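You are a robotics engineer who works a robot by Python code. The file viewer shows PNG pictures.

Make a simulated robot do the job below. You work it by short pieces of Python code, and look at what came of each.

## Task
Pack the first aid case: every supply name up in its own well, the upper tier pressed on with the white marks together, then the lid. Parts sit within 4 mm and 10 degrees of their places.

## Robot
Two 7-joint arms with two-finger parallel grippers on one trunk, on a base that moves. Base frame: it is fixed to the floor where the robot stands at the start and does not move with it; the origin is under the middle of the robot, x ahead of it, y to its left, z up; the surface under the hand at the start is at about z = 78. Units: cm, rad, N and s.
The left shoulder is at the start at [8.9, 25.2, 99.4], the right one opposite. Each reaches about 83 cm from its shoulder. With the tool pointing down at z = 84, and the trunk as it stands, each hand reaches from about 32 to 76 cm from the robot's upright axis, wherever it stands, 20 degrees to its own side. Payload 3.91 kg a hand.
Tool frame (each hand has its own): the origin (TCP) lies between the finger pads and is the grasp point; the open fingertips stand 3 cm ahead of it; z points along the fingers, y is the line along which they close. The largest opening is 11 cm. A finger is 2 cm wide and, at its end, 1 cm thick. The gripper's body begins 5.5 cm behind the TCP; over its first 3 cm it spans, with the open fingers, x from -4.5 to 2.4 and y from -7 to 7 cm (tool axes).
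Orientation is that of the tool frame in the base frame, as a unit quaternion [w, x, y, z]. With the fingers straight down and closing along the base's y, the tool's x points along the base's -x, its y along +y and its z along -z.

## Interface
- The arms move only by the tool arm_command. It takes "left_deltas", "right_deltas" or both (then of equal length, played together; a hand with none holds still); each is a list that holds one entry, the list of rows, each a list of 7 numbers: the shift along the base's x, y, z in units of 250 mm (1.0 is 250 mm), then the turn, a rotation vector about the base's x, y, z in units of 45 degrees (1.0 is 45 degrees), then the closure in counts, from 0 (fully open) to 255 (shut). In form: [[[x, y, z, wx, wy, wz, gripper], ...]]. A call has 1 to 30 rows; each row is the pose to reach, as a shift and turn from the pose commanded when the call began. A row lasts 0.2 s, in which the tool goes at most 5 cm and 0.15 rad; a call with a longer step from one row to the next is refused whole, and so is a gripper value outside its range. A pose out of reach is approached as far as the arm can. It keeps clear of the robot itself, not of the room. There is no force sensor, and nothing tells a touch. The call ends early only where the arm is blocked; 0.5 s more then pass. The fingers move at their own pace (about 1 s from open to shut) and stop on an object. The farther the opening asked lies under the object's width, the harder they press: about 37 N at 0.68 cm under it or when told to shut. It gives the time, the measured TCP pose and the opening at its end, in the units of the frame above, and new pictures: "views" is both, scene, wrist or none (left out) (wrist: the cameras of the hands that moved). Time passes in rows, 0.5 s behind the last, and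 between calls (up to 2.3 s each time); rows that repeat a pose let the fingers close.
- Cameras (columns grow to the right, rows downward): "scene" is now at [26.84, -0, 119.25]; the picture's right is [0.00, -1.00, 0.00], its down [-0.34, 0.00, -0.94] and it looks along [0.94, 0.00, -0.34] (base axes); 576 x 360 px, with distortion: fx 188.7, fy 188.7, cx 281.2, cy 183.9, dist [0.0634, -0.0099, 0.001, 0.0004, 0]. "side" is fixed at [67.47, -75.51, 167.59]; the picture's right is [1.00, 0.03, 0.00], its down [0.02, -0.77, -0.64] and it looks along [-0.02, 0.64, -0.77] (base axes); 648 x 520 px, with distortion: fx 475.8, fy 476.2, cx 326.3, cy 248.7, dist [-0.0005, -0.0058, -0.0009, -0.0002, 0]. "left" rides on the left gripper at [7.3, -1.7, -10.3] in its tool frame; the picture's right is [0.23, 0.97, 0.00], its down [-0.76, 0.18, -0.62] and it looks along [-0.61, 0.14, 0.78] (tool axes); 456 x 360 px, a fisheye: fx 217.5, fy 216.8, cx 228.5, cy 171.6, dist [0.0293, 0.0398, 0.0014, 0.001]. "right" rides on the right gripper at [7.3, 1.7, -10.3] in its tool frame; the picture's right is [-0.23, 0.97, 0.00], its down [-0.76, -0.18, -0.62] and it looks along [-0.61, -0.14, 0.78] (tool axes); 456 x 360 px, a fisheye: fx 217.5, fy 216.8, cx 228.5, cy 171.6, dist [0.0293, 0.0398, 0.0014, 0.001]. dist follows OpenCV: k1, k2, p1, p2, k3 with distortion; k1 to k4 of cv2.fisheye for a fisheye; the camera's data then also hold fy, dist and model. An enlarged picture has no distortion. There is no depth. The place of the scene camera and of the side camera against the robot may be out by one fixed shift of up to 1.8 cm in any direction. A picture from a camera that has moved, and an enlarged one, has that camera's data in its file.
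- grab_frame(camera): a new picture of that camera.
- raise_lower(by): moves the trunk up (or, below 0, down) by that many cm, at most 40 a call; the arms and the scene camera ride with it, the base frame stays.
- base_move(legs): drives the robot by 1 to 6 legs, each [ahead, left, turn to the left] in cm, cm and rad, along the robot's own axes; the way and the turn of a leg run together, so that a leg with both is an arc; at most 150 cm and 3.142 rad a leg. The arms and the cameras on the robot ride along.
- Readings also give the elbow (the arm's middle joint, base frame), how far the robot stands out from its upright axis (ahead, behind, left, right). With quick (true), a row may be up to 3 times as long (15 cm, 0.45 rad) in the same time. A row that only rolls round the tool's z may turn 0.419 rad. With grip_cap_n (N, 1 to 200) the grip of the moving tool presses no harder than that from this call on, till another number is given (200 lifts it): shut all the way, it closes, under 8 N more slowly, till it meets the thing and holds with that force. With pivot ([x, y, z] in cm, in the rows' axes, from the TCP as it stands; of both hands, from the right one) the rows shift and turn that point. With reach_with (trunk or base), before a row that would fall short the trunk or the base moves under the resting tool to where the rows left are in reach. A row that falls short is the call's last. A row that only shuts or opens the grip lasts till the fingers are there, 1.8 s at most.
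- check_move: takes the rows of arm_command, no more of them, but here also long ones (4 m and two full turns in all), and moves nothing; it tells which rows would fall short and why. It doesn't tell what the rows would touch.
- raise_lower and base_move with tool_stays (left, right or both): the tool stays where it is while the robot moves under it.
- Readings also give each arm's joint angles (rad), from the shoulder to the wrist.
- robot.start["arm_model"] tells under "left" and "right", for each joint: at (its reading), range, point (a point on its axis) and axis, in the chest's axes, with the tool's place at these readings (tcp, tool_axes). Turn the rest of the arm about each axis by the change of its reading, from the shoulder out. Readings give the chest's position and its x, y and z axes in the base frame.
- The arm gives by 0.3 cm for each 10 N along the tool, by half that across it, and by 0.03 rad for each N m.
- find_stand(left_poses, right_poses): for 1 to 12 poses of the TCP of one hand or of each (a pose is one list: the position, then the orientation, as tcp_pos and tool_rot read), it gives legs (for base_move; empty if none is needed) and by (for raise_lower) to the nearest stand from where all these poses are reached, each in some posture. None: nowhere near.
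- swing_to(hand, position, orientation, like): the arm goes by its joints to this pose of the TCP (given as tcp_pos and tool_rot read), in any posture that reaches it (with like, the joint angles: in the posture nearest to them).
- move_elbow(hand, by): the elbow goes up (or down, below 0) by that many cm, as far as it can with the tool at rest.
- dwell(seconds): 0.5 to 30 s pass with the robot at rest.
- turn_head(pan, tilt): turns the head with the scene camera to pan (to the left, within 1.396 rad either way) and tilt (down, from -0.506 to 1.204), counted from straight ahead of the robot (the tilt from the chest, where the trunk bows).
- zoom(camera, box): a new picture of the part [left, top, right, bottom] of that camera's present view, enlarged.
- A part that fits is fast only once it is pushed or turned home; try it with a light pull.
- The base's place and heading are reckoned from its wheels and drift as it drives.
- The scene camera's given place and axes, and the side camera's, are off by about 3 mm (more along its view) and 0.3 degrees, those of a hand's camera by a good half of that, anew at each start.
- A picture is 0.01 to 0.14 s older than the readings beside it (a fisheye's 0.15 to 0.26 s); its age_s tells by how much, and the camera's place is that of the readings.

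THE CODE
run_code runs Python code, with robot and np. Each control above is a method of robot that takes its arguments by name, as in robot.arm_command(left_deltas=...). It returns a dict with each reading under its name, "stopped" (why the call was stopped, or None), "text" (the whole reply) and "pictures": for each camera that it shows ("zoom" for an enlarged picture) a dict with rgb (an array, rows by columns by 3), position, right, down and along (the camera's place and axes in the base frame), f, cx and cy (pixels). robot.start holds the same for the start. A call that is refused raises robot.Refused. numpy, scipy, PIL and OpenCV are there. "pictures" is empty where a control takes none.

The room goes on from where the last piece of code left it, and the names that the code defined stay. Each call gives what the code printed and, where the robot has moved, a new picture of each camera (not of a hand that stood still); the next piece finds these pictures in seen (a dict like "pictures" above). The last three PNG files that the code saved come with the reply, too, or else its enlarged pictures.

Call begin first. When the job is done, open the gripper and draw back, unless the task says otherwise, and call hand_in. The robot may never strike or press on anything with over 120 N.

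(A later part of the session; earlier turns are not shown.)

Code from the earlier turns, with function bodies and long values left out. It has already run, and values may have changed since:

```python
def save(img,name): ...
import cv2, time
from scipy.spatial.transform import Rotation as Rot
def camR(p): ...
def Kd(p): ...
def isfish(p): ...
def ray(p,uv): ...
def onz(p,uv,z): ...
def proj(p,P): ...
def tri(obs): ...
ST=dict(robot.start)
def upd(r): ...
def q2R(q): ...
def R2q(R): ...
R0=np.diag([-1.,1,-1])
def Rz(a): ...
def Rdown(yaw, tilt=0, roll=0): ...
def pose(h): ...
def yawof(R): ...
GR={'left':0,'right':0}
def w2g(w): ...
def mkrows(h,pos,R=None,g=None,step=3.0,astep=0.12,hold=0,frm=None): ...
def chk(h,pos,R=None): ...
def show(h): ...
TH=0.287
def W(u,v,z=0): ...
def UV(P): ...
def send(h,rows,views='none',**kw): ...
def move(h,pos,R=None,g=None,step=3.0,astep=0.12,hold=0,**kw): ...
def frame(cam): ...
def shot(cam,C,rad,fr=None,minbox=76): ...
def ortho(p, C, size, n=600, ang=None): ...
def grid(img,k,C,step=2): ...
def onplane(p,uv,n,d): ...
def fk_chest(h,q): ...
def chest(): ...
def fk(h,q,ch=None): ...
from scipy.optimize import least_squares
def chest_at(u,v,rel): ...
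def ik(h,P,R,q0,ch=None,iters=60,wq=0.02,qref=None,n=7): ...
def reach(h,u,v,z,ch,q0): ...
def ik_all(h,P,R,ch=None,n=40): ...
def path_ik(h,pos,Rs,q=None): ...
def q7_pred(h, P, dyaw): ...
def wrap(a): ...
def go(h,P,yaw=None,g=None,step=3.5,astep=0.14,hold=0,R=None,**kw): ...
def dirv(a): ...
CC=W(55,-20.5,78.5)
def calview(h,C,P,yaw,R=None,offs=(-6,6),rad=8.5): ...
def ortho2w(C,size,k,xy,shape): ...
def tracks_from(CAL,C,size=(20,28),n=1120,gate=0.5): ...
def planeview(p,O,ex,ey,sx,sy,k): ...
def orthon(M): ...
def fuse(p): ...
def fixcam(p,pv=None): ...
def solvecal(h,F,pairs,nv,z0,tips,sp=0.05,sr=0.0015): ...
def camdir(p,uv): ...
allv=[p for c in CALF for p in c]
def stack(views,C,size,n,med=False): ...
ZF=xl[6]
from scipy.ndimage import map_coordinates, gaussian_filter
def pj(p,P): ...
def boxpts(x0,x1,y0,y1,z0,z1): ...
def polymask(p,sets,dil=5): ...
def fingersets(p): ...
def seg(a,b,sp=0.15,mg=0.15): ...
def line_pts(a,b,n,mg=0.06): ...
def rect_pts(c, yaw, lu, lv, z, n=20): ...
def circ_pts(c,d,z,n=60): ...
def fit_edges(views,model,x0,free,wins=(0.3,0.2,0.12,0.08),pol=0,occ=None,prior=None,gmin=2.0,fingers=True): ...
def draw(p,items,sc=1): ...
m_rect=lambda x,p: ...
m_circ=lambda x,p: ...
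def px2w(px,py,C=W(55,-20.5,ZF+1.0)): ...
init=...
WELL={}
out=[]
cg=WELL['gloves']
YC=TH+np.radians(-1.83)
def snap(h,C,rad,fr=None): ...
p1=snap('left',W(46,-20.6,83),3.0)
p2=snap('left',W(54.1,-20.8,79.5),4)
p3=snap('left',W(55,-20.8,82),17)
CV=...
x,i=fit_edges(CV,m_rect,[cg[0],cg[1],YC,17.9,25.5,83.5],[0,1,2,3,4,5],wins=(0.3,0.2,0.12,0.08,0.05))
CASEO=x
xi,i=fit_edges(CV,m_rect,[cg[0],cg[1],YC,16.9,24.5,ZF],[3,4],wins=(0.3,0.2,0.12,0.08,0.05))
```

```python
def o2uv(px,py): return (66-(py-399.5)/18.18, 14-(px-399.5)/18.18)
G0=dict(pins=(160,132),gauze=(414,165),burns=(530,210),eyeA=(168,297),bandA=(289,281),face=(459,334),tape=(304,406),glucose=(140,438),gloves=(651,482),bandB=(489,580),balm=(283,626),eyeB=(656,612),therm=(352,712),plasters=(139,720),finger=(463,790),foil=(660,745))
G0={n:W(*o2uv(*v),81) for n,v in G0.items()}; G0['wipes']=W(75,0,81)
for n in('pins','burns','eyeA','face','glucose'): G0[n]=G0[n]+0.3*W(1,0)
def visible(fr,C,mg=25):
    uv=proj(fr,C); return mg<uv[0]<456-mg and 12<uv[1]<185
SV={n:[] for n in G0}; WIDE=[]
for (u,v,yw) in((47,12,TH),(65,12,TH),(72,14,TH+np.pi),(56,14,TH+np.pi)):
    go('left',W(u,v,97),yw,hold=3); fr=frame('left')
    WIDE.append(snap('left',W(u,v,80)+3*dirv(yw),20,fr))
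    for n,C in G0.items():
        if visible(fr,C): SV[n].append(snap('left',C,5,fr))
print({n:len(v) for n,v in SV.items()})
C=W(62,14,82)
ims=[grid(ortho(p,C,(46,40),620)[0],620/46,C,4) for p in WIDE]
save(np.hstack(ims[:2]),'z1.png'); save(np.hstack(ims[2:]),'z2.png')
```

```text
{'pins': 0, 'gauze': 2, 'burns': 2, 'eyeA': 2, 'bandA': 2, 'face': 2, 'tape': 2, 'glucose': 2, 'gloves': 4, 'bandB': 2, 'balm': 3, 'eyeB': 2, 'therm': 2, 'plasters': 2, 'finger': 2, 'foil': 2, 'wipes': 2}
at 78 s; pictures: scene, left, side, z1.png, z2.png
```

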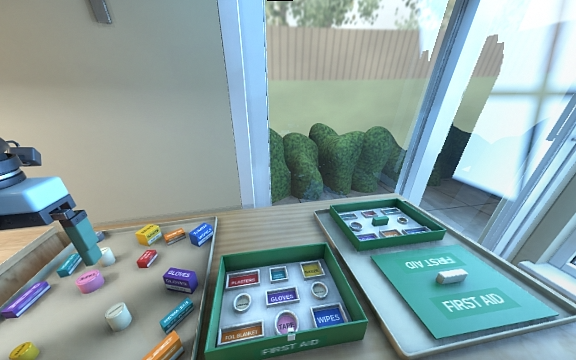

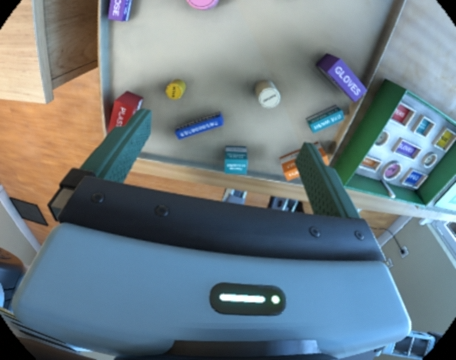

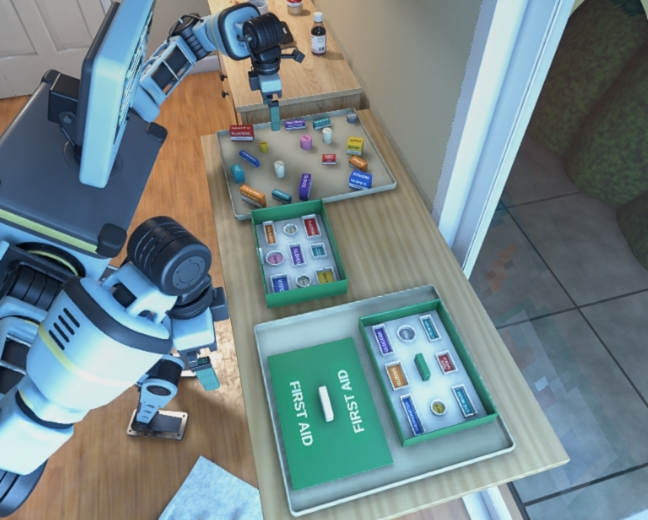

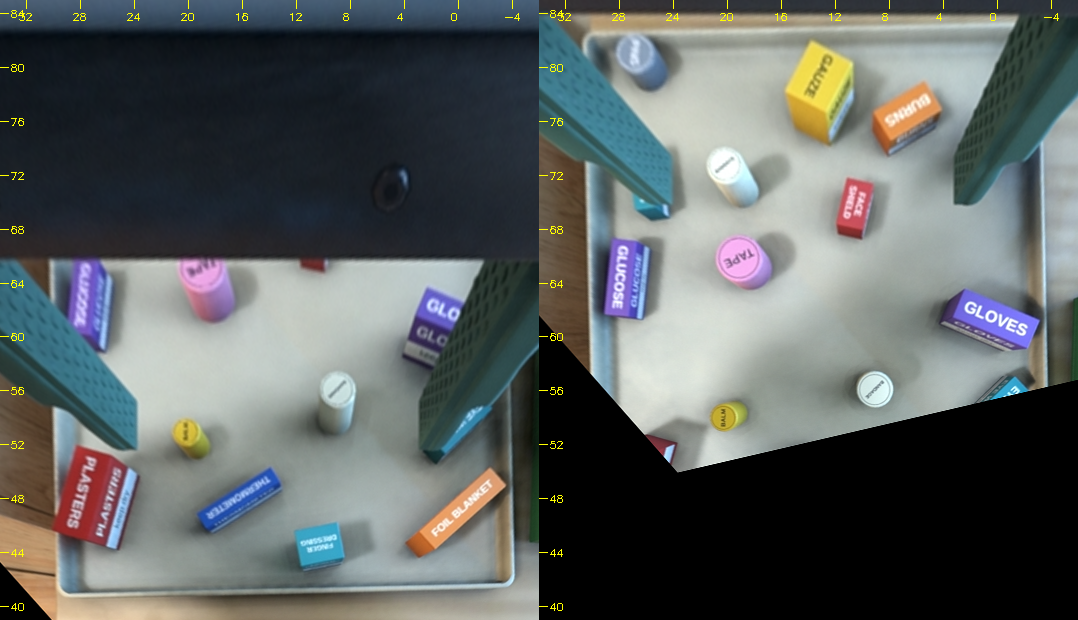

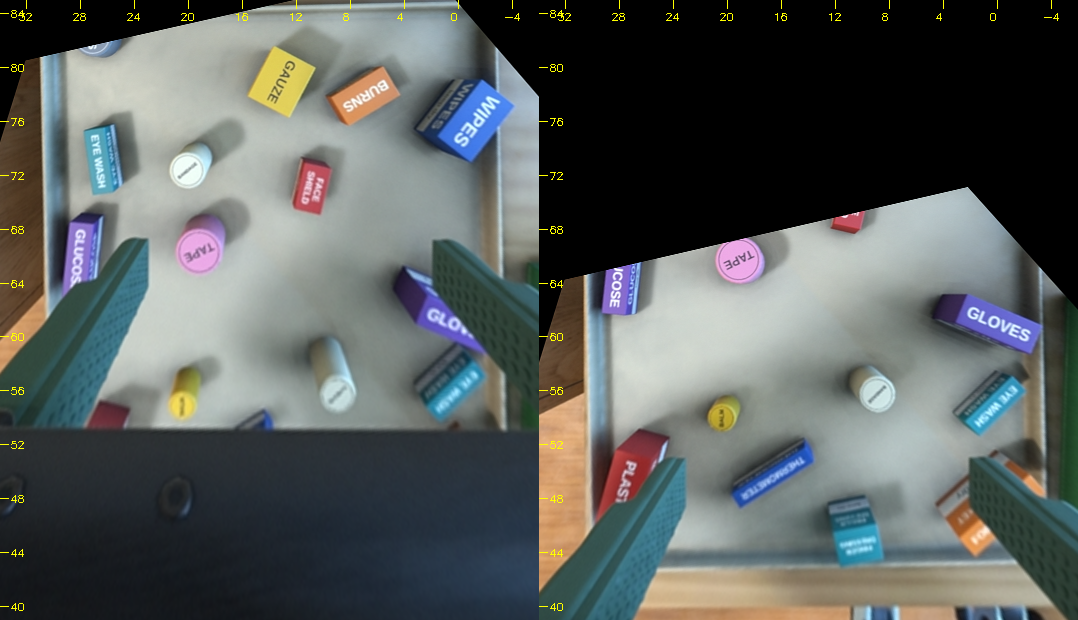

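```python
def box_local(lu,lv,h,camL,n=14,bottom=True):
    # origin: bottom centre; returns points,tangents,visible
    K=[np.array([lu/2*a,lv/2*b,0.]) for a,b in((1,1),(-1,1),(-1,-1),(1,-1))]; up=np.array([0,0,h])
    fv=[camL[1]>lv/2+0.3,camL[0]<-lu/2-0.3,camL[1]<-lv/2-0.3,camL[0]>lu/2+0.3]
    Ps=[];Ts=[];V=[]
    for i in range(4):
        for (a,b,v) in((K[i]+up,K[(i+1)%4]+up,True),(K[i],K[(i+1)%4],fv[i] and bottom),(K[i],K[i]+up,fv[i] or fv[i-1])):
            P,T=line_pts(a,b,n,0.1); Ps.append(P);Ts.append(T);V.append(np.full(n,v))
    return np.vstack(Ps),np.vstack(Ts),np.concatenate(V)
def cyl_local(d,h,camL,n=48,bottom=True):
    P,T=circ_pts((0,0),d,h,n); Pb=P-[0,0,h]; D=np.hypot(camL[0],camL[1]); a0=np.arctan2(camL[1],camL[0])
    vb=((Pb[:,:2]@camL[:2])/(d/2)>d/2+0.25*D)&bottom
    da=np.arccos(min(0.999,d/2/D)); Ps=[P,Pb];Ts=[T,T];V=[np.ones(n,bool),vb]
    for s in(-1,1):
        b=d/2*dirv(a0+s*da); p_,t_=line_pts(b,b+[0,0,h],14,0.1); Ps.append(p_);Ts.append(t_);V.append(np.full(14,D>d/2+1))
    return np.vstack(Ps),np.vstack(Ts),np.concatenate(V)
def item_R(x): return Rz(x[2])@Rot.from_rotvec([x[7],x[8],0]).as_matrix() if len(x)>7 else Rz(x[2])
def m_item(x,p):
    # x: cx,cy,yaw,lu,lv(0 = round),ztop,h,[tilts]; cx,cy,ztop = centre of top face
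    R=item_R(x); O=np.array([x[0],x[1],x[5]])-R[:,2]*x[6]; camL=R.T@(p['position']-O)
    P,T,V=box_local(x[3],x[4],x[6],camL) if x[4]>0 else cyl_local(x[3],x[6],camL)
    return P@R.T+O,T@R.T,V
def m_item_floor(x,p):
    y=x.copy(); y[6]=x[5]-x[6]; return m_item(y,p)
def vispts(x,p): P,T,V=m_item(x,p); return P[V]
def o3(px,py,off=0): return W(62-(py-309.5)/13.48,14-(px-off-269)/13.48)
I0=dict(gloves=(W(61.5,0),-22,2.15,5.8,82.3),foil=(W(47.2,-0.2),42,1.65,6.8,82.3),plasters=(W(48.5,27.6),-104,2.6,6.4,82.3),finger=(W(44.7,10.3),186,2.75,3.15,82),
 gauze=(W(79,13.1),-117,3.3,4,82.3),wipes=(W(75.7,-1.1),-128,3,5.2,82.3),tape=(W(65.7,19),202,3.4,0,82),bandA=(W(72.5,20),0,2.5,0,82.3),bandB=(W(56,8.9),0,2.5,0,82.3),
 burns=(W(77.3,6.9),210,2.4,4.3,81),face=(W(70.3,11),-100,2,3.3,81),glucose=(W(64,27.2),-95,1.9,5.5,81),eyeA=(W(72,26),-82,1.5,4.8,81),eyeB=(W(54.3,0.2),-138,1.5,4.8,81),therm=(W(49,16.4),210,1.2,6.2,81),balm=(W(53.5,20.1),90,2,0,81))
IT={}; tiles=[]
for n,(c,al,lu,lv,zt) in I0.items():
    x0=[c[0],c[1],TH+np.radians(al),lu,lv,zt,zt-78.3]
    x,i=fit_edges(SV[n],m_item,x0,[0,1,2,5,6] if lv else [0,1,5,6],wins=(0.6,0.4,0.25,0.15))
    x,i=fit_edges(SV[n],m_item,x,[0,1,2,3,4,5,6] if lv else [0,1,3,5,6],wins=(0.15,0.1,0.07,0.05))
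    IT[n]=x; print(n,np.round(UV(x[:2]),2),'yaw %.1f'%np.degrees(x[2]-TH),x[3:],'floor %.2f'%(x[5]-x[6]),i)
    for p in (SV[n][0],SV[n][-1]): tiles.append(cv2.resize(draw(p,[(vispts(x,p),(255,0,0))]),(228,228),interpolation=cv2.INTER_AREA))
def sheet(t,nc):
    t=list(t)+[0*t[0]]*((-len(t))%nc); return np.vstack([np.hstack(t[i:i+nc]) for i in range(0,len(t),nc)])
save(sheet(tiles[:18],6),'z1.png'); save(sheet(tiles[18:],6),'z2.png')
```

```text
gloves [61.14  0.32] yaw -20.1 [ 2.2   5.79 82.59  4.21] floor 78.37 {'n': 234, 'med': 0.022, 'inl': 0.74}
foil [47.1  -0.07] yaw 41.7 [ 1.74  6.92 82.6   4.14] floor 78.46 {'n': 193, 'med': 0.004, 'inl': 0.96}
plasters [48.31 27.69] yaw -105.9 [ 2.68  6.54 82.4   3.99] floor 78.40 {'n': 196, 'med': 0.007, 'inl': 0.89}
finger [44.62 10.32] yaw 191.2 [ 2.65  3.25 82.19  3.2 ] floor 78.99 {'n': 195, 'med': 0.008, 'inl': 0.96}
gauze [78.93 13.17] yaw -117.6 [ 3.35  4.14 82.44  3.85] floor 78.59 {'n': 204, 'med': 0.01, 'inl': 0.89}
Traceback (most recent call last):
  File "code26", line 35, in <module>
    x,i=fit_edges(SV[n],m_item,x,[0,1,2,3,4,5,6] if lv else [0,1,3,5,6],wins=(0.15,0.1,0.07,0.05))
        ~~~~~~~~~^^^^^^^^^^^^^^^^^^^^^^^^^^^^^^^^^^^^^^^^^^^^^^^^^^^^^^^^^^^^^^^^^^^^^^^^^^^^^^^^^
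  File "code22", line 66, in fit_edges
    r=least_squares(res,x[free],loss='cauchy',f_scale=max(0.02,win/5)); x[free]=r.x
  File "code22", line 63, in res
    out.append(((pj(p,model(xx,p)[0][idx])-tg)*nr).sum(1)/sc*(1 if raw else w))
                      ~~~~~~~~~~~~~~^^^^^
IndexError: index 124 is out of bounds for axis 0 with size 124
at 78 s; pictures: none, as the robot has not moved
```

```python
def m_item(x,p):
    R=item_R(x); O=np.array([x[0],x[1],x[5]])-R[:,2]*x[6]; camL=R.T@(p['position']-O)
    P,T,V=box_local(x[3],x[4],x[6],camL) if x[4]!=0 else cyl_local(x[3],x[6],camL)
    return P@R.T+O,T@R.T,V
ZT=78.4
def m_itemF(x,p):
    y=x.copy(); y[6]=x[5]-ZT; return m_item(y,p)
IT={}; tiles=[]
for n,(c,al,lu,lv,zt) in I0.items():
    if lv and n in WELL: lu,lv=WELL[n][3]-0.8,WELL[n][4]-0.8
    x0=[c[0],c[1],TH+np.radians(al),lu,lv,zt,zt-ZT]
    pr=[.05,.05,.2,.2,.2,.05,.05]
    x,i=fit_edges(SV[n],m_itemF,x0,[0,1,2,5] if lv else [0,1,5],wins=(0.6,0.4,0.25,0.15),prior=pr)
    x,i=fit_edges(SV[n],m_itemF,x,[0,1,2,3,4,5] if lv else [0,1,3,5],wins=(0.15,0.1,0.07,0.05),prior=pr); x[6]=x[5]-ZT
    IT[n]=x; print(n,np.round(UV(x[:2]),2),'yaw %.1f'%np.degrees(x[2]-TH),x[3:],i)
    for p in (SV[n][0],SV[n][-1]): tiles.append(cv2.resize(draw(p,[(vispts(x,p),(255,0,0))]),(228,228),interpolation=cv2.INTER_AREA))
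def sheet(t,nc):
    t=list(t)+[0*t[0]]*((-len(t))%nc); return np.vstack([np.hstack(t[i:i+nc]) for i in range(0,len(t),nc)])
save(sheet(tiles[:18],6),'z1.png'); save(sheet(tiles[18:],6),'z2.png')
```

```text
gloves [61.15  0.32] yaw -20.0 [ 2.2   5.79 82.59  4.19] {'n': 234, 'med': 0.022, 'inl': 0.76}
foil [47.1  -0.07] yaw 41.8 [ 1.74  6.91 82.6   4.2 ] {'n': 194, 'med': 0.007, 'inl': 0.97}
plasters [48.31 27.69] yaw -105.9 [ 2.68  6.54 82.4   4.  ] {'n': 196, 'med': 0.007, 'inl': 0.89}
finger [44.56 10.28] yaw 191.3 [ 2.9   3.26 81.95  3.55] {'n': 161, 'med': 0.014, 'inl': 0.83}
gauze [78.93 13.17] yaw -117.6 [ 3.36  4.14 82.44  4.04] {'n': 176, 'med': 0.009, 'inl': 0.86}
wipes [75.59 -1.21] yaw -128.1 [ 3.14  5.26 81.8   3.4 ] {'n': 90, 'med': 0.006, 'inl': 0.91}
tape [66.03 19.25] yaw 202.0 [ 3.39  0.   81.26  2.86] {'n': 152, 'med': 0.021, 'inl': 0.7}
bandA [72.5  19.94] yaw 0.0 [ 2.48  0.   82.31  3.91] {'n': 153, 'med': 0.018, 'inl': 0.84}
bandB [55.89  8.91] yaw 0.0 [ 2.48  0.   82.29  3.89] {'n': 163, 'med': 0.014, 'inl': 0.82}
burns [77.65  6.63] yaw 210.4 [ 2.62  4.17 80.76  2.36] {'n': 193, 'med': 0.014, 'inl': 0.87}
face [70.3  10.57] yaw -103.3 [ 2.13  3.24 80.68  2.28] {'n': 198, 'med': 0.016, 'inl': 0.68}
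glucose [64.17 27.77] yaw -111.5 [ 1.67  5.53 80.68  2.28] {'n': 74, 'med': 0.017, 'inl': 0.73}
eyeA [72.25 25.69] yaw -86.2 [ 1.42  4.75 82.04  3.64] {'n': 57, 'med': 0.025, 'inl': 0.72}
eyeB [54.27 -0.68] yaw -135.9 [ 1.57  4.84 79.89  1.49] {'n': 168, 'med': 0.012, 'inl': 0.78}
therm [48.84 16.42] yaw 212.1 [ 1.33  6.21 80.45  2.05] {'n': 200, 'med': 0.015, 'inl': 0.94}
balm [53.69 20.65] yaw 90.0 [ 2.01  0.   81.03  2.63] {'n': 227, 'med': 0.018, 'inl': 0.84}
at 78 s; pictures: z1.png, z2.png
```

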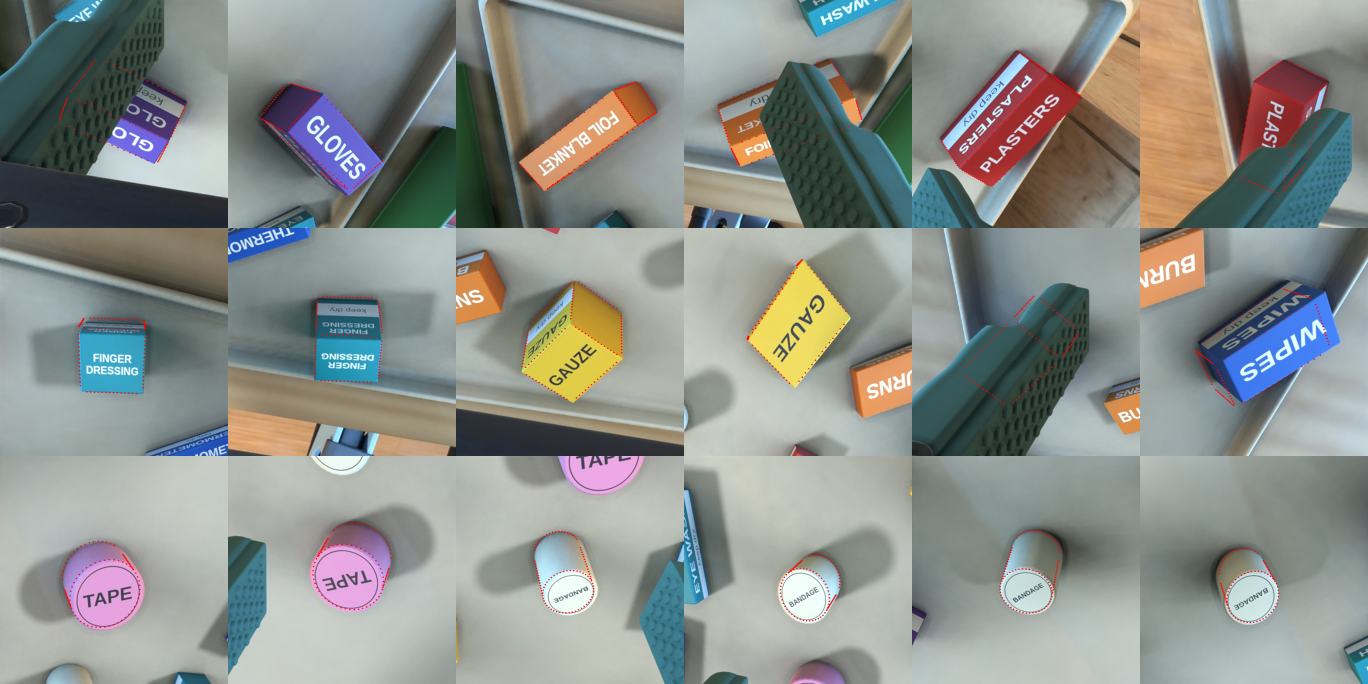

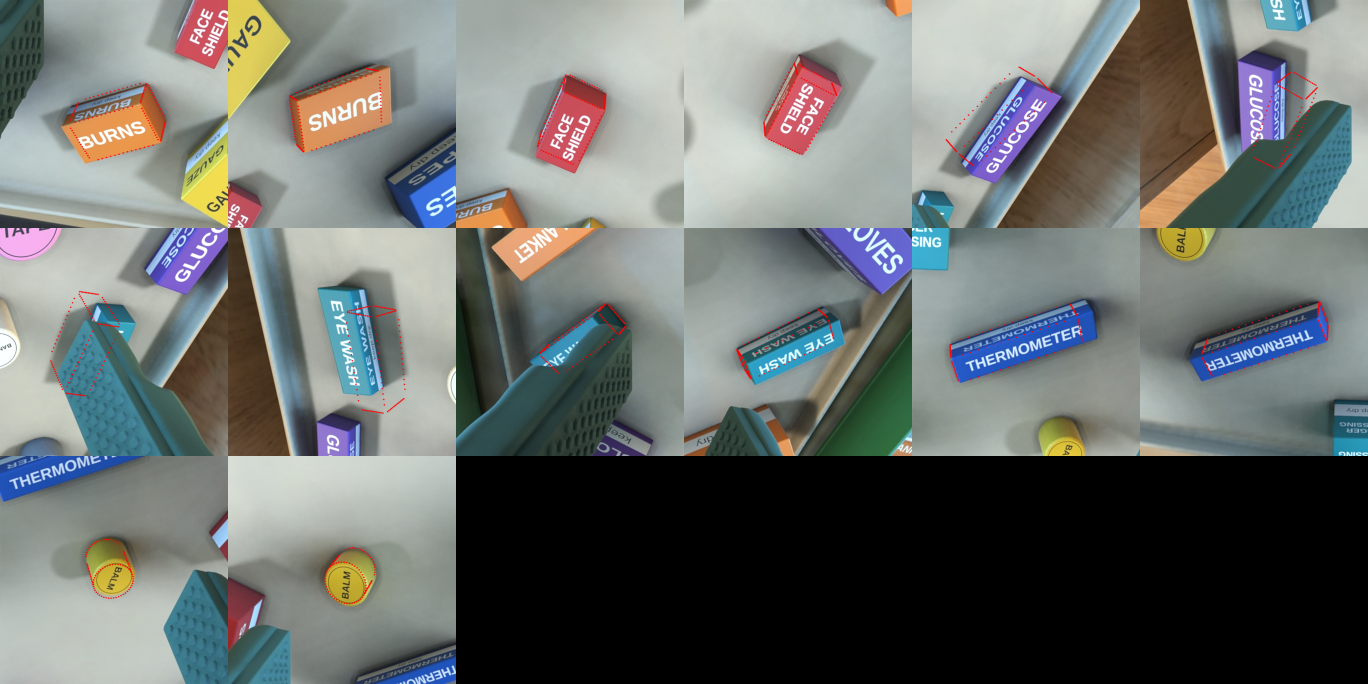

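```python
def prep(p):
    if 'gx' not in p:
        sm=gaussian_filter(p['rgb'].astype(np.float32),(1.5,1.5,0)); p['gy'],p['gx']=np.gradient(sm,axis=(0,1))
def escore(views,model,x,masks):
    tot=0;n=0
    for p,mk in zip(views,masks):
        o=model(x,p); P,T=o[:2]
        if len(o)>2: P=P[o[2]];T=T[o[2]]
        uv=pj(p,P); t=pj(p,P+0.01*T)-uv; t/=np.linalg.norm(t,axis=1,keepdims=True)+1e-12
        H,Wd=mk.shape; i=np.round(uv).astype(int); ok=(i[:,0]>=0)&(i[:,0]<Wd)&(i[:,1]>=0)&(i[:,1]<H); i=i[ok];t=t[ok]
        m=mk[i[:,1],i[:,0]]==0; i=i[m];t=t[m]
        gx=p['gx'][i[:,1],i[:,0]];gy=p['gy'][i[:,1],i[:,0]]
        g=np.linalg.norm(-t[:,1:]*gx+t[:,:1]*gy,axis=1)-np.linalg.norm(t[:,:1]*gx+t[:,1:]*gy,axis=1)
        tot+=np.sqrt(np.clip(g,0,12)).sum(); n+=len(g)
    return tot/(n+10)
def search(views,model,x0,sig,occ=None,n=250,rounds=5,seed=0):
    for p in views: prep(p)
    masks=[polymask(p,fingersets(p)+(occ or []),3) for p in views]
    rg=np.random.default_rng(seed); x0=np.array(x0,float); sig=np.array(sig,float)
    X=x0+rg.normal(size=(3*n,len(x0)))*sig; X[0]=x0; s=np.array([escore(views,model,x,masks) for x in X])
    for r in range(rounds):
        top=X[np.argsort(-s)[:max(4,30>>r)]]
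        Y=top[rg.integers(len(top),size=n)]+rg.normal(size=(n,len(x0)))*sig*0.45*0.6**r
        X=np.vstack([X,Y]); s=np.r_[s,[escore(views,model,x,masks) for x in Y]]
    return X[s.argmax()],s.max()
DIM=dict(gloves=(2.2,5.9),foil=(1.72,6.9),plasters=(2.7,6.5),finger=(2.85,3.23),gauze=(3.4,4.1),wipes=(3.1,5.3),tape=(3.5,0),bandA=(2.6,0),bandB=(2.6,0))
tiles=[]
t0=time.time()
for n in DIM:
    x0=IT[n].copy(); x0[3:5]=DIM[n]; x0[5]=82.3
    x,s=search(SV[n],m_itemF,x0,[.25,.25,.03 if x0[4] else 0,0,0,.3,0],n=120)
    x,i=fit_edges(SV[n],m_itemF,x,[0,1,2,5] if x0[4] else [0,1,5],wins=(0.08,0.05),prior=pr); x[6]=x[5]-ZT
    IT[n]=x; print(n,np.round(UV(x[:2]),2),'yaw %.1f'%np.degrees(x[2]-TH),x[3:],i,round(s,2))
    for p in (SV[n][0],SV[n][-1]): tiles.append(cv2.resize(draw(p,[(vispts(x,p),(255,0,0))]),(228,228),interpolation=cv2.INTER_AREA))
print(time.time()-t0)
save(sheet(tiles,6),'z1.png')
save(np.hstack([ortho(p,np.r_[IT[n][:2],IT[n][5]],4,240)[0] for n in('tape','bandA','bandB') for p in SV[n]]),'z2.png')
```

```text
gloves [61.    0.18] yaw -23.2 [ 2.2   5.9  82.58  4.18] {'n': 246, 'med': 0.013, 'inl': 0.77} 2.18
foil [47.1  -0.07] yaw 41.9 [ 1.72  6.9  82.6   4.2 ] {'n': 192, 'med': 0.009, 'inl': 0.94} 3.27
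plasters [48.32 27.68] yaw -105.6 [ 2.7  6.5 82.4  4. ] {'n': 192, 'med': 0.015, 'inl': 0.9} 3.02
finger [44.7  10.34] yaw 191.4 [ 2.85  3.23 82.44  4.04] {'n': 185, 'med': 0.011, 'inl': 0.9} 2.76
gauze [78.91 13.18] yaw -117.9 [ 3.4  4.1 82.5  4.1] {'n': 191, 'med': 0.026, 'inl': 0.73} 3.11
wipes [76.03 -1.24] yaw -128.3 [ 3.1   5.3  82.21  3.81] {'n': 126, 'med': 0.012, 'inl': 0.98} 2.78
tape [66.02 19.31] yaw 202.0 [ 3.5   0.   81.44  3.04] {'n': 181, 'med': 0.022, 'inl': 0.64} 2.94
bandA [72.41 19.96] yaw 0.0 [ 2.6   0.   82.45  4.05] {'n': 172, 'med': 0.017, 'inl': 0.75} 2.94
bandB [55.86  8.97] yaw 0.0 [ 2.6   0.   82.35  3.95] {'n': 182, 'med': 0.019, 'inl': 0.71} 2.81
25.052406549453735
at 78 s; pictures: z1.png, z2.png
```

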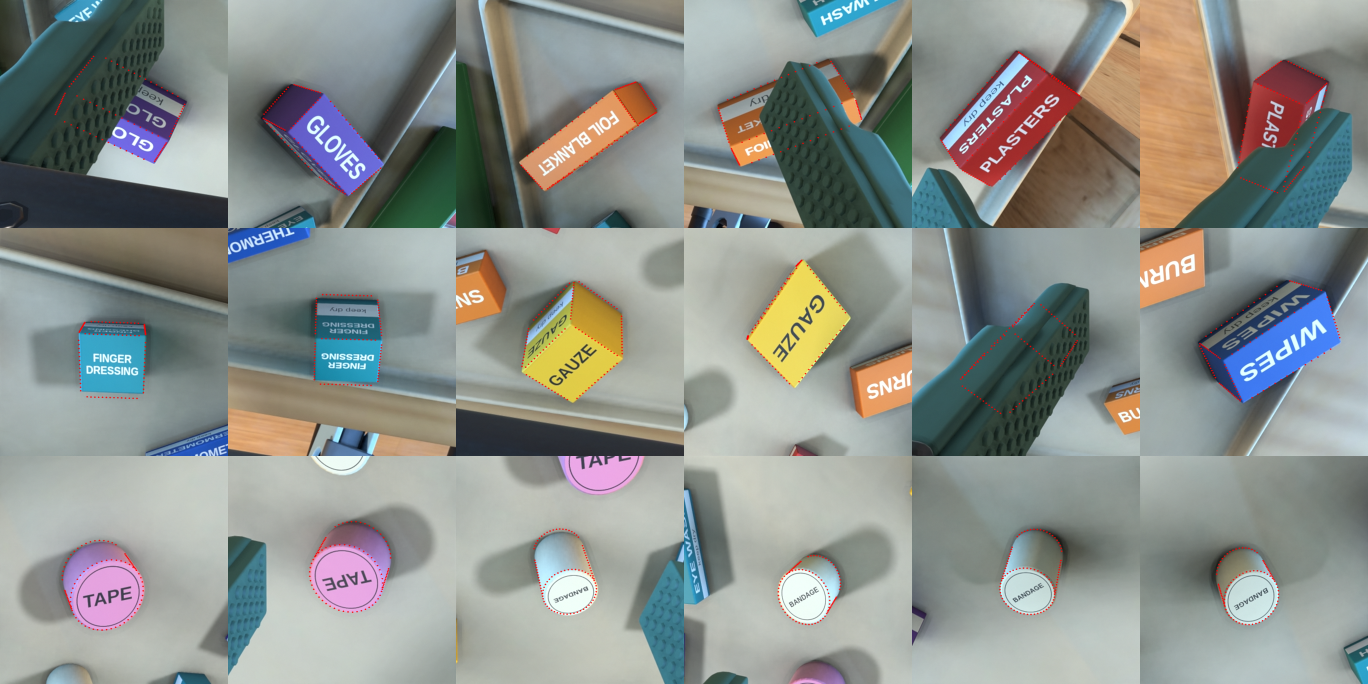

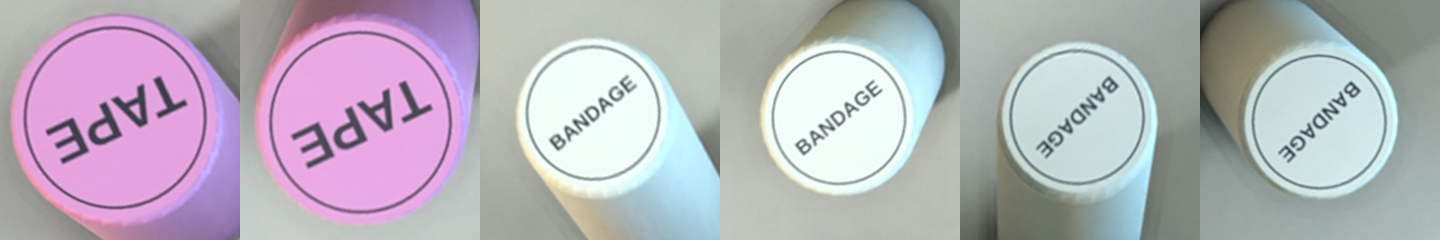

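```python
import inspect
def fit_ring(views,x0,ratio=0.865,free=(0,1),wins=(0.15,0.08,0.05),occ=None):
    # dark printed ring on a round top; returns item vector
    vs=[]
    for p in views:
        if 'ridge' not in p:
            g=gaussian_filter(p['rgb'].astype(np.float32).mean(2),1.0); p['ridge']=np.maximum(gaussian_filter(g,4)-g,0)
    x=np.array(x0,float); free=list(free); masks=[polymask(p,fingersets(p),2) for p in views]
    def model(x):
        R=item_R(x); P,T=circ_pts((0,0),x[3]*ratio,0,72); return P@R.T+[x[0],x[1],x[5]],T@R.T
    for win in wins:
        data=[]
        for p,mk in zip(views,masks):
            P,T=model(x); uv=pj(p,P); t=pj(p,P+0.01*T)-uv; t/=np.linalg.norm(t,axis=1,keepdims=True); nr=np.c_[-t[:,1],t[:,0]]
            sc=p['f']/((P[0]-p['position'])@p['along']); S=int(np.ceil(win*1.5*sc))+1; s=np.arange(-S,S+.01,0.5)
            G=sum(map_coordinates(p['ridge'],(uv[:,None]+nr[:,None]*s[None,:,None]+t[:,None]*dt).transpose(2,0,1)[::-1],order=1) for dt in(-2,0,2))/3
            j=np.clip((G*np.exp(-0.5*(s/(win*sc*1.5))**2)).argmax(1),1,len(s)-2); ii=np.arange(len(P)); a,b,c=G[ii,j-1],G[ii,j],G[ii,j+1]
            off=s[j]+0.5*np.clip(0.5*(a-c)/(a-2*b+c-1e-9),-1,1); iu=np.clip(uv.astype(int),0,mk.shape[0]-1); ok=(b>6)&(mk[iu[:,1],iu[:,0]]==0)
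            data.append((p,ok,(uv+nr*off[:,None])[ok],nr[ok],sc))
        def res(y):
            xx=x.copy(); xx[free]=y; P=model(xx)[0]
            return np.concatenate([((pj(p,P[ok])-tg)*nr).sum(1)/sc for p,ok,tg,nr,sc in data])
        x[free]=least_squares(res,x[free],loss='cauchy',f_scale=max(0.015,win/5)).x
    e=np.abs(res(x[free])); return x,dict(n=len(e),med=round(float(np.median(e)),3),inl=round(float((e<0.03).mean()),2))
for n,al in(('tape',201),('bandA',39),('bandB',223)):
    x,i=fit_ring(SV[n],IT[n],free=(0,1,3,5)); print(n,UV(x[:2]),x[3:],i)
    IT[n][[0,1,5]]=x[[0,1,5]]; IT[n][2]=TH+np.radians(al); IT[n][6]=x[5]-ZT
for n in('burns','face','glucose','eyeA','eyeB','therm','balm'):
    c,al,lu,lv,zt=I0[n]; x0=[c[0],c[1],TH+np.radians(al),lu,lv,81,2.6]
    x,s=search(SV[n],m_itemF,x0,[.3,.3,.04 if lv else 0,.15,.25 if lv else 0,.3,0],n=200)
    x,i=fit_edges(SV[n],m_itemF,x,[0,1,2,3,4,5] if lv else [0,1,3,5],wins=(0.08,0.05),prior=pr); x[6]=x[5]-ZT
    IT[n]=x; print(n,np.round(UV(x[:2]),2),'yaw %.1f'%np.degrees(x[2]-TH),x[3:],i,round(s,2))
c=W(80.5,26); IT['pins']=np.array([c[0],c[1],TH,2.8,0,80.8,2.4])
def foot(x,n=12):
    return (rect_pts(x[:2],x[2],x[3],x[4],0,n)[0] if x[4] else circ_pts(x[:2],x[3],0,4*n)[0])[:,:2]
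def hull_item(x):
    R=item_R(x); O=np.array([x[0],x[1],x[5]])
    if x[4]: L=boxpts(-x[3]/2,x[3]/2,-x[4]/2,x[4]/2,-x[6],0)
    else: L=np.vstack([circ_pts((0,0),x[3],z,16)[0] for z in(0,-x[6])])
    return L@R.T+O
def clearance(c,gyaw,w,others,thick=1.0):
    out={}
    for n,x in others.items():
        P=np.vstack([foot(x),hull_item(x)[:,:2]])-np.array(c[:2]); a=np.abs(P@dirv(gyaw)[:2])-1; b=np.abs(np.abs(P@dirv(gyaw+np.pi/2)[:2])-w/2-thick/2)-thick/2
        d=np.where((a<0)&(b<0),np.maximum(a,b),np.hypot(np.maximum(a,0),np.maximum(b,0))).min()
        if d<2: out[n]=round(float(d),2)
    return out
PLACED={}
def on_tray(ex): return {n:x for n,x in IT.items() if n!=ex and n not in PLACED}
def est(h):
    fr=dict(frame(h)); fr['cam']=h; fr['tool']=pose(h); return fuse(fr)['tool']
def rel(h,d=(0,0,0),rv=(0,0,0),g=None,step=2.0,hold=1,**kw):
    d=np.array(d,float); rv=np.array(rv,float); n=int(max(1,np.ceil(np.linalg.norm(d)/step),np.ceil(np.linalg.norm(rv)/0.1)))
    g=GR[h] if g is None else g
    rows=[[float(v) for v in(*(d*i/n/25),*(rv*i/n/(np.pi/4)),g)] for i in range(1,n+1)]; rows+=[rows[-1]]*hold
    r=send(h,rows,**kw)
    m=[l for l in r['text'].split('\n') if 'reach' in l or 'short' in l or 'block' in l]
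    if m: print(m)
    return r
def fit_item(p,x0,sig=(.2,.2,.03,.1),model=None):
    x0=np.array(x0,float); rd=x0[4]==0; model=model or m_itemF
    if rd:
        x,i=fit_ring([p],x0,wins=(0.3,0.15,0.08,0.05)); return x,i
    x,s=search([p],model,x0,[sig[0],sig[1],sig[2],0,0,sig[3],0],n=100)
    x,i=fit_edges([p],model,x,[0,1,2,5],wins=(0.07,0.04),prior=pr); return x,i
J={}
def hover(h,n,grel,extra=1.6,gap=2.5):
    x=IT[n]; gy=x[2]+np.radians(grel); wid=x[3] if (x[4]==0 or abs(abs(grel)-90)<1) else x[4]
    print('clear',clearance(x,gy,wid+extra,on_tray(n)))
    p0=pose(h)[0]; zt=max(p0[2],92)
    if p0[2]<91.5: go(h,[p0[0],p0[1],zt])
    go(h,[x[0],x[1],min(zt,94)],gy,g=w2g(wid+extra+2.5))
    go(h,[x[0],x[1],x[5]+3+gap],gy,hold=2)
    p=snap(h,np.r_[x[:2],x[5]-1.5],5); y,i=fit_item(p,x); y[6]=y[5]-ZT
    print(n,'shift',y[:2]-x[:2],'dyaw %.1f'%np.degrees(y[2]-x[2]),'top %.2f'%y[5],i); show(h)
    J.clear(); J.update(h=h,n=n,grel=grel,wid=wid,extra=extra,p=p,x=y)
    return draw(p,[(vispts(y,p),(255,0,0))])
save(hover('left','gloves',90),'z1.png')
```

```text
tape [66.03 19.29] [ 3.44  0.   81.55  3.04] {'n': 144, 'med': 0.007, 'inl': 0.67}
bandA [72.47 19.96] [ 2.53  0.   82.55  4.05] {'n': 144, 'med': 0.007, 'inl': 0.65}
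bandB [55.85  9.02] [ 2.54  0.   82.44  3.95] {'n': 144, 'med': 0.005, 'inl': 1.0}
burns [77.76  6.45] yaw 210.5 [ 2.62  4.6  80.77  2.37] {'n': 209, 'med': 0.014, 'inl': 0.88} 2.85
face [70.53 10.54] yaw -102.7 [ 2.1   3.71 80.69  2.29] {'n': 252, 'med': 0.016, 'inl': 0.74} 3.06
glucose [64.64 28.07] yaw -96.0 [ 1.99  5.88 80.97  2.57] {'n': 127, 'med': 0.019, 'inl': 0.83} 1.86
eyeA [72.44 27.22] yaw -82.6 [ 1.66  4.6  80.69  2.29] {'n': 111, 'med': 0.006, 'inl': 0.9} 1.98
eyeB [54.21 -0.61] yaw -136.1 [ 1.61  4.62 80.6   2.2 ] {'n': 186, 'med': 0.014, 'inl': 0.96} 2.83
therm [48.93 16.27] yaw 212.2 [ 1.34  5.85 80.44  2.04] {'n': 200, 'med': 0.015, 'inl': 0.96} 2.56
balm [53.73 20.66] yaw 90.0 [ 1.95  0.   80.95  2.55] {'n': 229, 'med': 0.022, 'inl': 0.76} 2.49
clear {}
gloves shift [0.21 0.11] dyaw 0.1 top 82.58 {'n': 93, 'med': 0.012, 'inl': 0.99}
left pos [58.37 17.7  88.27] yaw 83.4 z [0.003, 0.003, -1.0] w 6.33 q [2.34, 0.873, -1.524, 1.834, -1.447, 1.695, -0.714] elb [38.5, 41.3, 102.73]
at 83 s; pictures: scene, left, side, z1.png
```

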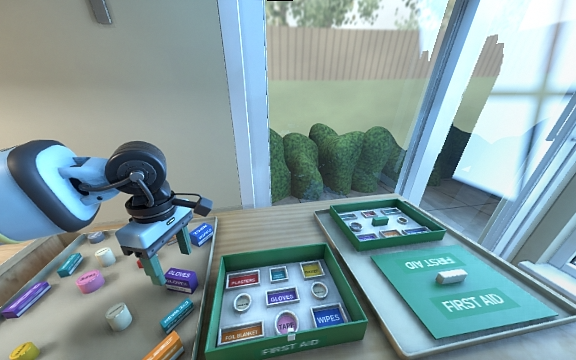

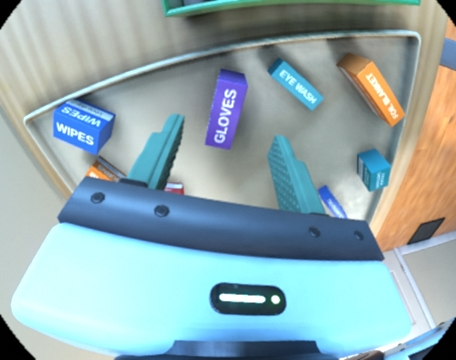

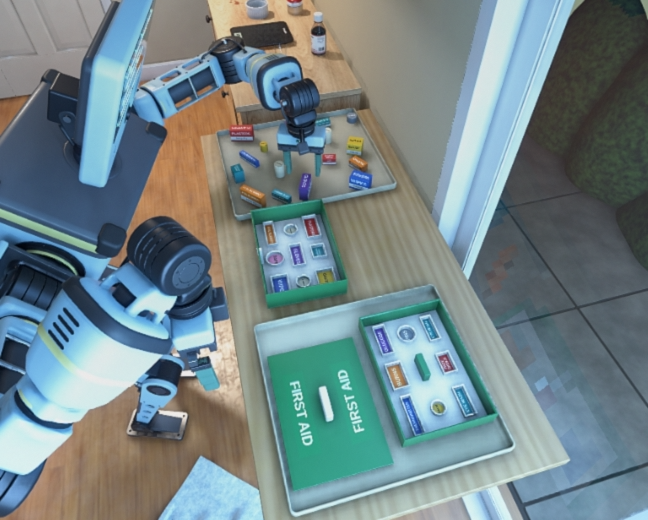

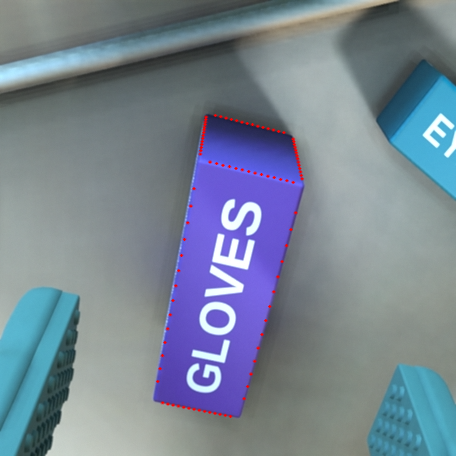

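```python
def to_tool(x,tool):
    p0,Rt=tool; return Rt.T@(np.array([x[0],x[1],x[5]])-p0),Rt.T@item_R(x)
def from_tool(ih,tool,x):
    p0,Rt=tool; c=p0+Rt@ih[0]; R=Rt@ih[1]; y=np.zeros(9); y[:7]=x[:7]; y[[0,1,5]]=c
    y[2]=np.arctan2(R[1,0],R[0,0]); y[7:9]=Rot.from_matrix(Rz(-y[2])@R).as_rotvec()[:2]; return y
def fit_held(p,y0):
    if y0[4]==0:
        y,i=fit_ring([p],y0,wins=(0.2,0.1,0.05),free=(0,1))
        y2,i2=fit_edges([p],m_item,y,[7,8],wins=(0.06,0.04),prior=[0,0,0,0,0,0,0,2,2]); i['tilt']=np.round(np.degrees(y2[7:]-y[7:]),1).tolist()
        return y,i
    return fit_edges([p],m_item,y0,[0,1,2,5,7,8],wins=(0.2,0.12,0.07,0.04),prior=[.02,.02,.2,0,0,.5,0,3,3])
def grasp(tip=2.3,cap=15,lift=8):
    h,n,x,p=J['h'],J['n'],J['x'],J['p']; p0,Rt=p['tool']; gy=x[2]+np.radians(J['grel'])
    P=np.array([x[0],x[1],x[5]-x[6]+tip+3]); d=P-p0; rv=Rot.from_matrix(Rdown(gy)@Rt.T).as_rotvec()
    rel(h,[d[0],d[1],0],rv,g=w2g(J['wid']+J['extra']),hold=2)
    rel(h,[0,0,d[2]],step=1.5,hold=1)
    rel(h,g=255,hold=3,grip_cap_n=cap); w=ST[h+'_gripper_width']; print('closed at',w,'TCP err',pose(h)[0]-P)
    rel(h,[0,0,1.0],step=0.5,hold=0); rel(h,[0,0,lift-1.0],hold=2)
    J['ih']=to_tool(x,(P,Rdown(gy))); J['tip']=tip; IT[n]=x
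    return inhand()
def inhand():
    h,n,x=J['h'],J['n'],J['x']
    p=snap(h,pose(h)[0]+[0,0,-3],4.2); y0=from_tool(J['ih'],p['tool'],x); y,i=fit_held(p,y0)
    old=J['ih']; J['ih']=to_tool(y,p['tool']); J['pih']=p
    print('in hand',J['ih'][0],'was',old[0],'turn',np.degrees(Rot.from_matrix(J['ih'][1]@old[1].T).as_rotvec()),i,'w',ST[h+'_gripper_width'])
    return draw(p,[(vispts(y,p),(255,0,0))])
save(grasp(),'z1.png')
```

```text
closed at 2.22 TCP err [-0.   -0.15 -0.09]
in hand [-0.13 -0.03  1.01] was [0.   0.   1.12] turn [-1.43  0.54 -1.49] {'n': 70, 'med': 0.006, 'inl': 0.9} w 2.22
at 88 s; pictures: scene, left, side, z1.png
```

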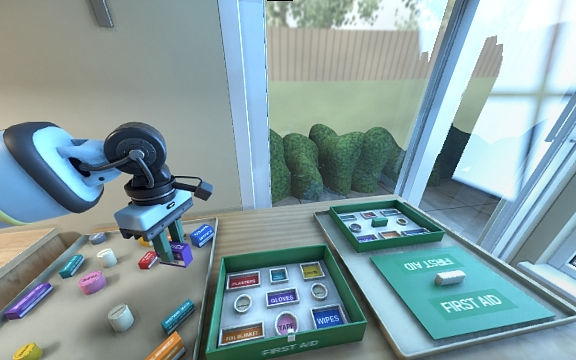

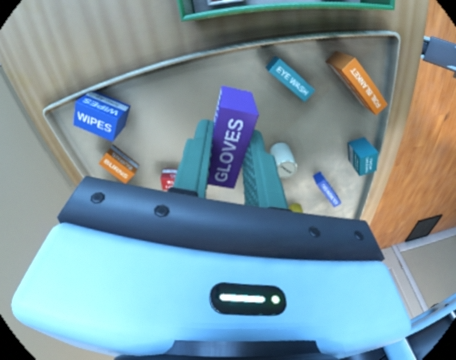

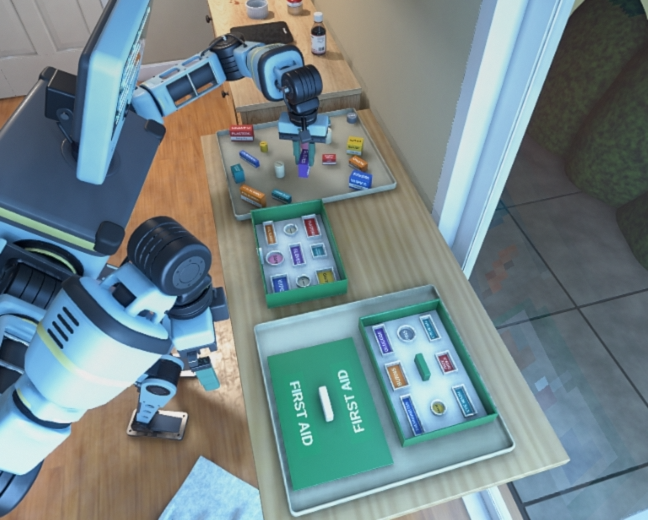

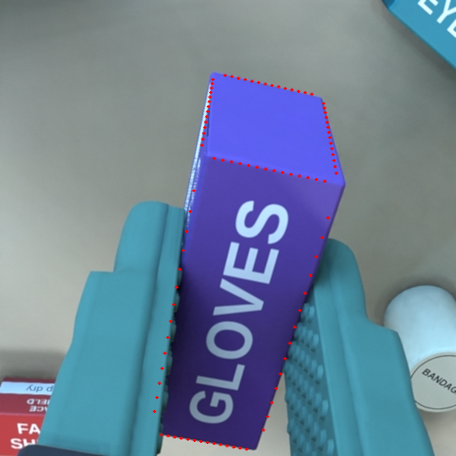

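```python
def fit_held(p,y0):
    tool=p['tool']
    if y0[4]==0:
        y,i=fit_ring([p],y0,wins=(0.2,0.1,0.05),free=(0,1))
        y2,i2=fit_edges([p],m_item,y,[7,8],wins=(0.06,0.04),prior=[0,0,0,0,0,0,0,2,2]); i['tilt']=np.round(np.degrees(y2[7:]-y[7:]),1).tolist()
        return y,i
    c0,_=to_tool(y0,tool); Rn=R0.T@Rz(-np.radians(J['grel']))
    def mk(t): return from_tool((t[:3],Rot.from_rotvec([0,t[3],0]).as_matrix()@Rn),tool,y0)
    t,i=fit_edges([p],lambda t,p_:m_item(mk(t),p_),[c0[0],0,c0[2],J.get('pitch',0)],[0,1,2,3],wins=(0.2,0.12,0.07,0.04),prior=[.02,.1,.5,2])
    J['pitch']=t[3]; i['pitch']=round(float(np.degrees(t[3])),2)
    return mk(t),i
x=J['x']; p=J['pih']; y,i=fit_held(p,from_tool((np.array([0,0,1.12]),R0.T@Rz(-np.pi/2)),p['tool'],x)); J['ih']=to_tool(y,p['tool']); print(J['ih'][0],i)
im1=draw(p,[(vispts(y,p),(255,0,0))])
# a "box" = rigid set of wells:  dict(c=(x,y),yaw,zf,wells={name:(du,dv,lu,lv)},inner=(hu,hv),wall=z top)
def mkbox(WELL,c,yaw,zf,inner,wall):
    return dict(c=np.array(c[:2]),yaw=yaw,zf=zf,inner=inner,wall=wall,wells={n:(*(Rz(-yaw)[:2,:2]@(w[:2]-c[:2])),w[3],w[4]) for n,w in WELL.items()},filled={})
cen=np.mean([w[:2] for w in WELL.values()],0)
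CASE=mkbox(WELL,cen,YC,ZF,(8.3,12.2),83.5); print({n:np.round(v,2).tolist() for n,v in CASE['wells'].items()})
def wellc(B,n,t=None):
    t=np.r_[B['c'],B['yaw'],B['zf']] if t is None else t
    return np.r_[t[:2]+Rz(t[2])[:2,:2]@np.array(B['wells'][n][:2]),t[3]]
def m_box(B):
    L=[rect_pts(w[:2],0,w[2],w[3],0.96,12) if w[3] else circ_pts(w[:2],w[2],0.96,36) for w in B['wells'].values()]
    PL=np.vstack([a for a,b in L]);TL=np.vstack([b for a,b in L])
    def m(t,p):
        R=Rz(t[2]); O=np.array([t[0],t[1],t[3]]); cam=R.T@(p['position']-O); hw=B['wall']-B['zf']
        Q=PL+(cam-PL)*((hw-0.96)/(cam[2]-0.96))
        return PL@R.T+O,TL@R.T,(np.abs(Q[:,0])<B['inner'][0]-0.1)&(np.abs(Q[:,1])<B['inner'][1]-0.1)
    return m
def placed_item(B,wn,t=None):
    x=IT[B['filled'][wn]][:7].copy(); c=wellc(B,wn,t); x[:2]=c[:2]; x[2]=B['yaw']; x[5]=c[2]+x[6]; return x
def fit_box(B,views,occ=[],freez=False,wins=(0.2,0.12,0.07,0.05)):
    occ=occ+[hull_item(placed_item(B,wn)) for wn in B['filled']]+B.get('occ',lambda:[])()
    t0=np.r_[B['c'],B['yaw'],B['zf']]
    t,i=fit_edges(views,m_box(B),t0,[0,1,2,3] if freez else [0,1,2],wins=wins,occ=occ,prior=[.02,.02,.5,.5]); i['d']=np.round(t-t0,3).tolist()
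    return t,i
def held_goal(B,wn,t,zb):
    # tool pose that puts the held item's bottom centre at height zb over the well's floor, square to the well
    c,Ri=J['ih']; x=J['x']; Rw=Rz(t[2]+J.get('flip',0)); Rt=Rw@Ri.T; top=wellc(B,wn,t)+[0,0,zb+x[6]]
    return top-Rt@c,Rt
def look(B,wn,zb,rad=6.5):
    h=J['h']; p=snap(h,wellc(B,wn)+[0,0,1.5],rad); y=from_tool(J['ih'],p['tool'],J['x'])
    t,i=fit_box(B,[p],[hull_item(y)],freez=True); P,Rt=held_goal(B,wn,t,zb); p0,R_=p['tool']
    d=P-p0; rv=Rot.from_matrix(Rt@R_.T).as_rotvec(); print('look',i,'to go',d,'deg',np.degrees(rv))
    Pm,_,V=m_box(B)(t,p); J['t']=t
    return d,rv,draw(p,[(vispts(y,p),(255,0,0)),(Pm[V],(255,255,0))])
def carry(B,wn,zb=6.5):
    h=J['h']; t=np.r_[B['c'],B['yaw'],B['zf']]; P,Rt=held_goal(B,wn,t,zb); J['B']=B; J['wn']=wn
    p0=pose(h)[0]
    if p0[2]<P[2]-0.5: go(h,[p0[0],p0[1],P[2]])
    go(h,P,yawof(Rt),R=Rt,step=3,hold=2); show(h)
carry(CASE,'gloves'); d,rv,im2=look(CASE,'gloves',6.5)
save(np.hstack([im1,im2]),'z1.png')
```

```text
[-0.13  0.01  1.01] {'n': 80, 'med': 0.005, 'inl': 0.95, 'pitch': 0.5}
{'plasters': [5.16, 7.99, 3.51, 7.31], 'finger': [5.03, -0.01, 3.65, 4.03], 'gauze': [5.15, -8.01, 4.21, 4.9], 'band1': [0.02, 8.02, 3.43, 0.0], 'gloves': [0.02, -0.0, 3.03, 6.7], 'band2': [0.01, -8.0, 3.43, 0.0], 'foil': [-5.12, 8.0, 2.52, 7.71], 'tape': [-5.13, 0.02, 4.32, 0.0], 'wipes': [-5.13, -8.0, 3.92, 6.09]}
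left pos [57.69 -4.78 90.49] yaw 104.2 z [0.001, 0.004, -1.0] w 2.22 q [2.351, 0.281, -1.508, 1.59, -1.414, 1.679, 0.0] elb [47.58, 23.89, 105.89]
look {'n': 163, 'med': 0.004, 'inl': 0.98, 'd': [-0.015, 0.128, -0.002, 0.01]} to go [ 0.13  0.07 -0.05] deg [0.22 0.13 0.22]
at 91 s; pictures: scene, left, side, z1.png
```

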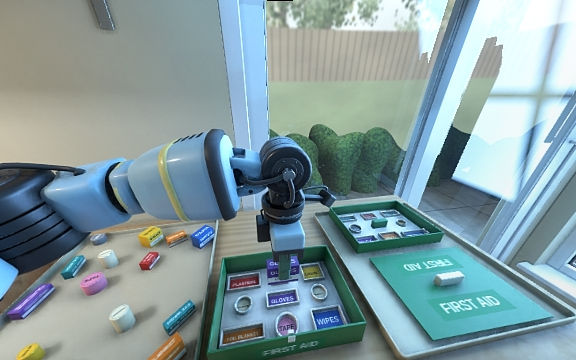

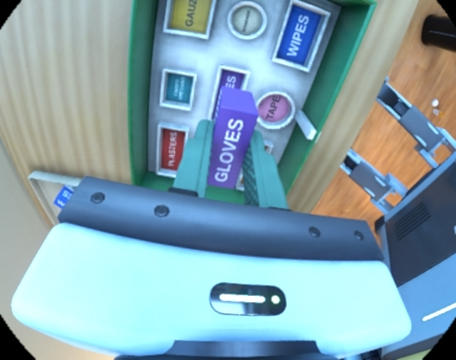

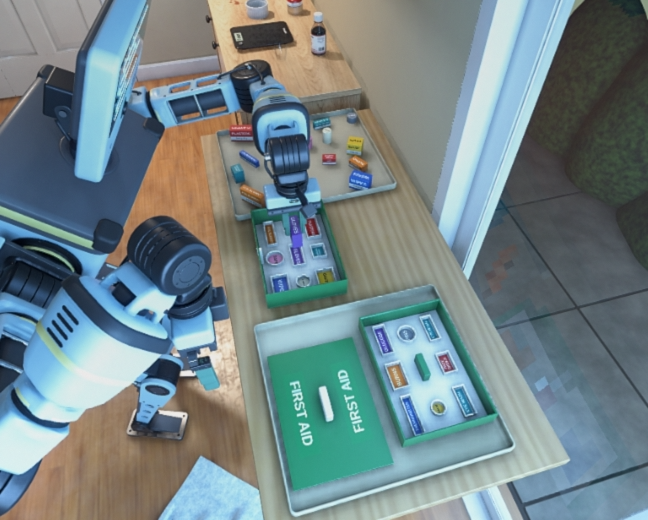

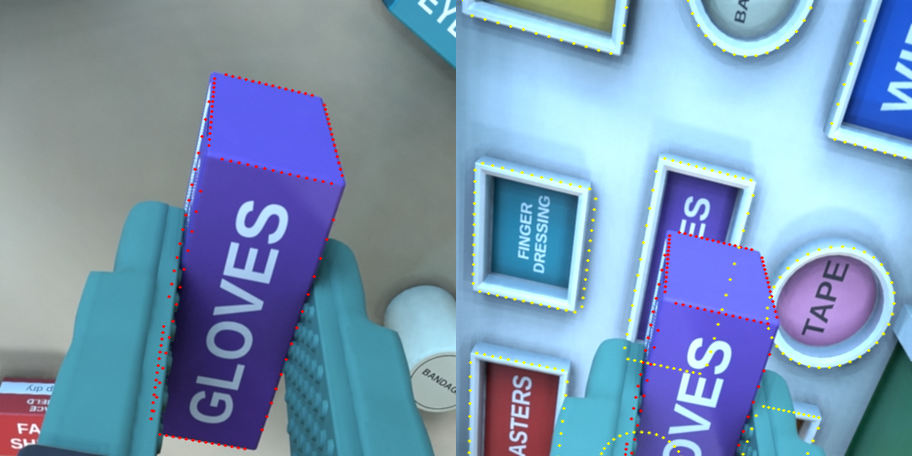

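```python
g=dict(plasters=(1,1),finger=(1,0),gauze=(1,-1),band1=(0,1),gloves=(0,0),band2=(0,-1),foil=(-1,1),tape=(-1,0),wipes=(-1,-1))
CASE['c']=CASE['c']+0.015*dirv(YC)[:2]
for n,(a,b) in g.items():
    w=CASE['wells'][n]; CASE['wells'][n]=(5.14*a,8.0*b,3.41 if n=='finger' else w[2],w[3])
IT['finger'][[3,5,6]]=[2.61,82.19,82.19-ZT]; IT['finger'][:2]=W(44.62,10.32)[:2]
rel('left',d+[0,0,-5.1],rv,step=1.7,hold=2)
d,rv,im2=look(CASE,'gloves',1.4); save(im2,'z1.png')
```

```text
look {'n': 163, 'med': 0.006, 'inl': 1.0, 'd': [-0.086, -0.009, -0.001, -0.166]} to go [-0.05 -0.07 -0.06] deg [ 0.18 -0.04 -0.29]
at 92 s; pictures: scene, left, side, z1.png
```

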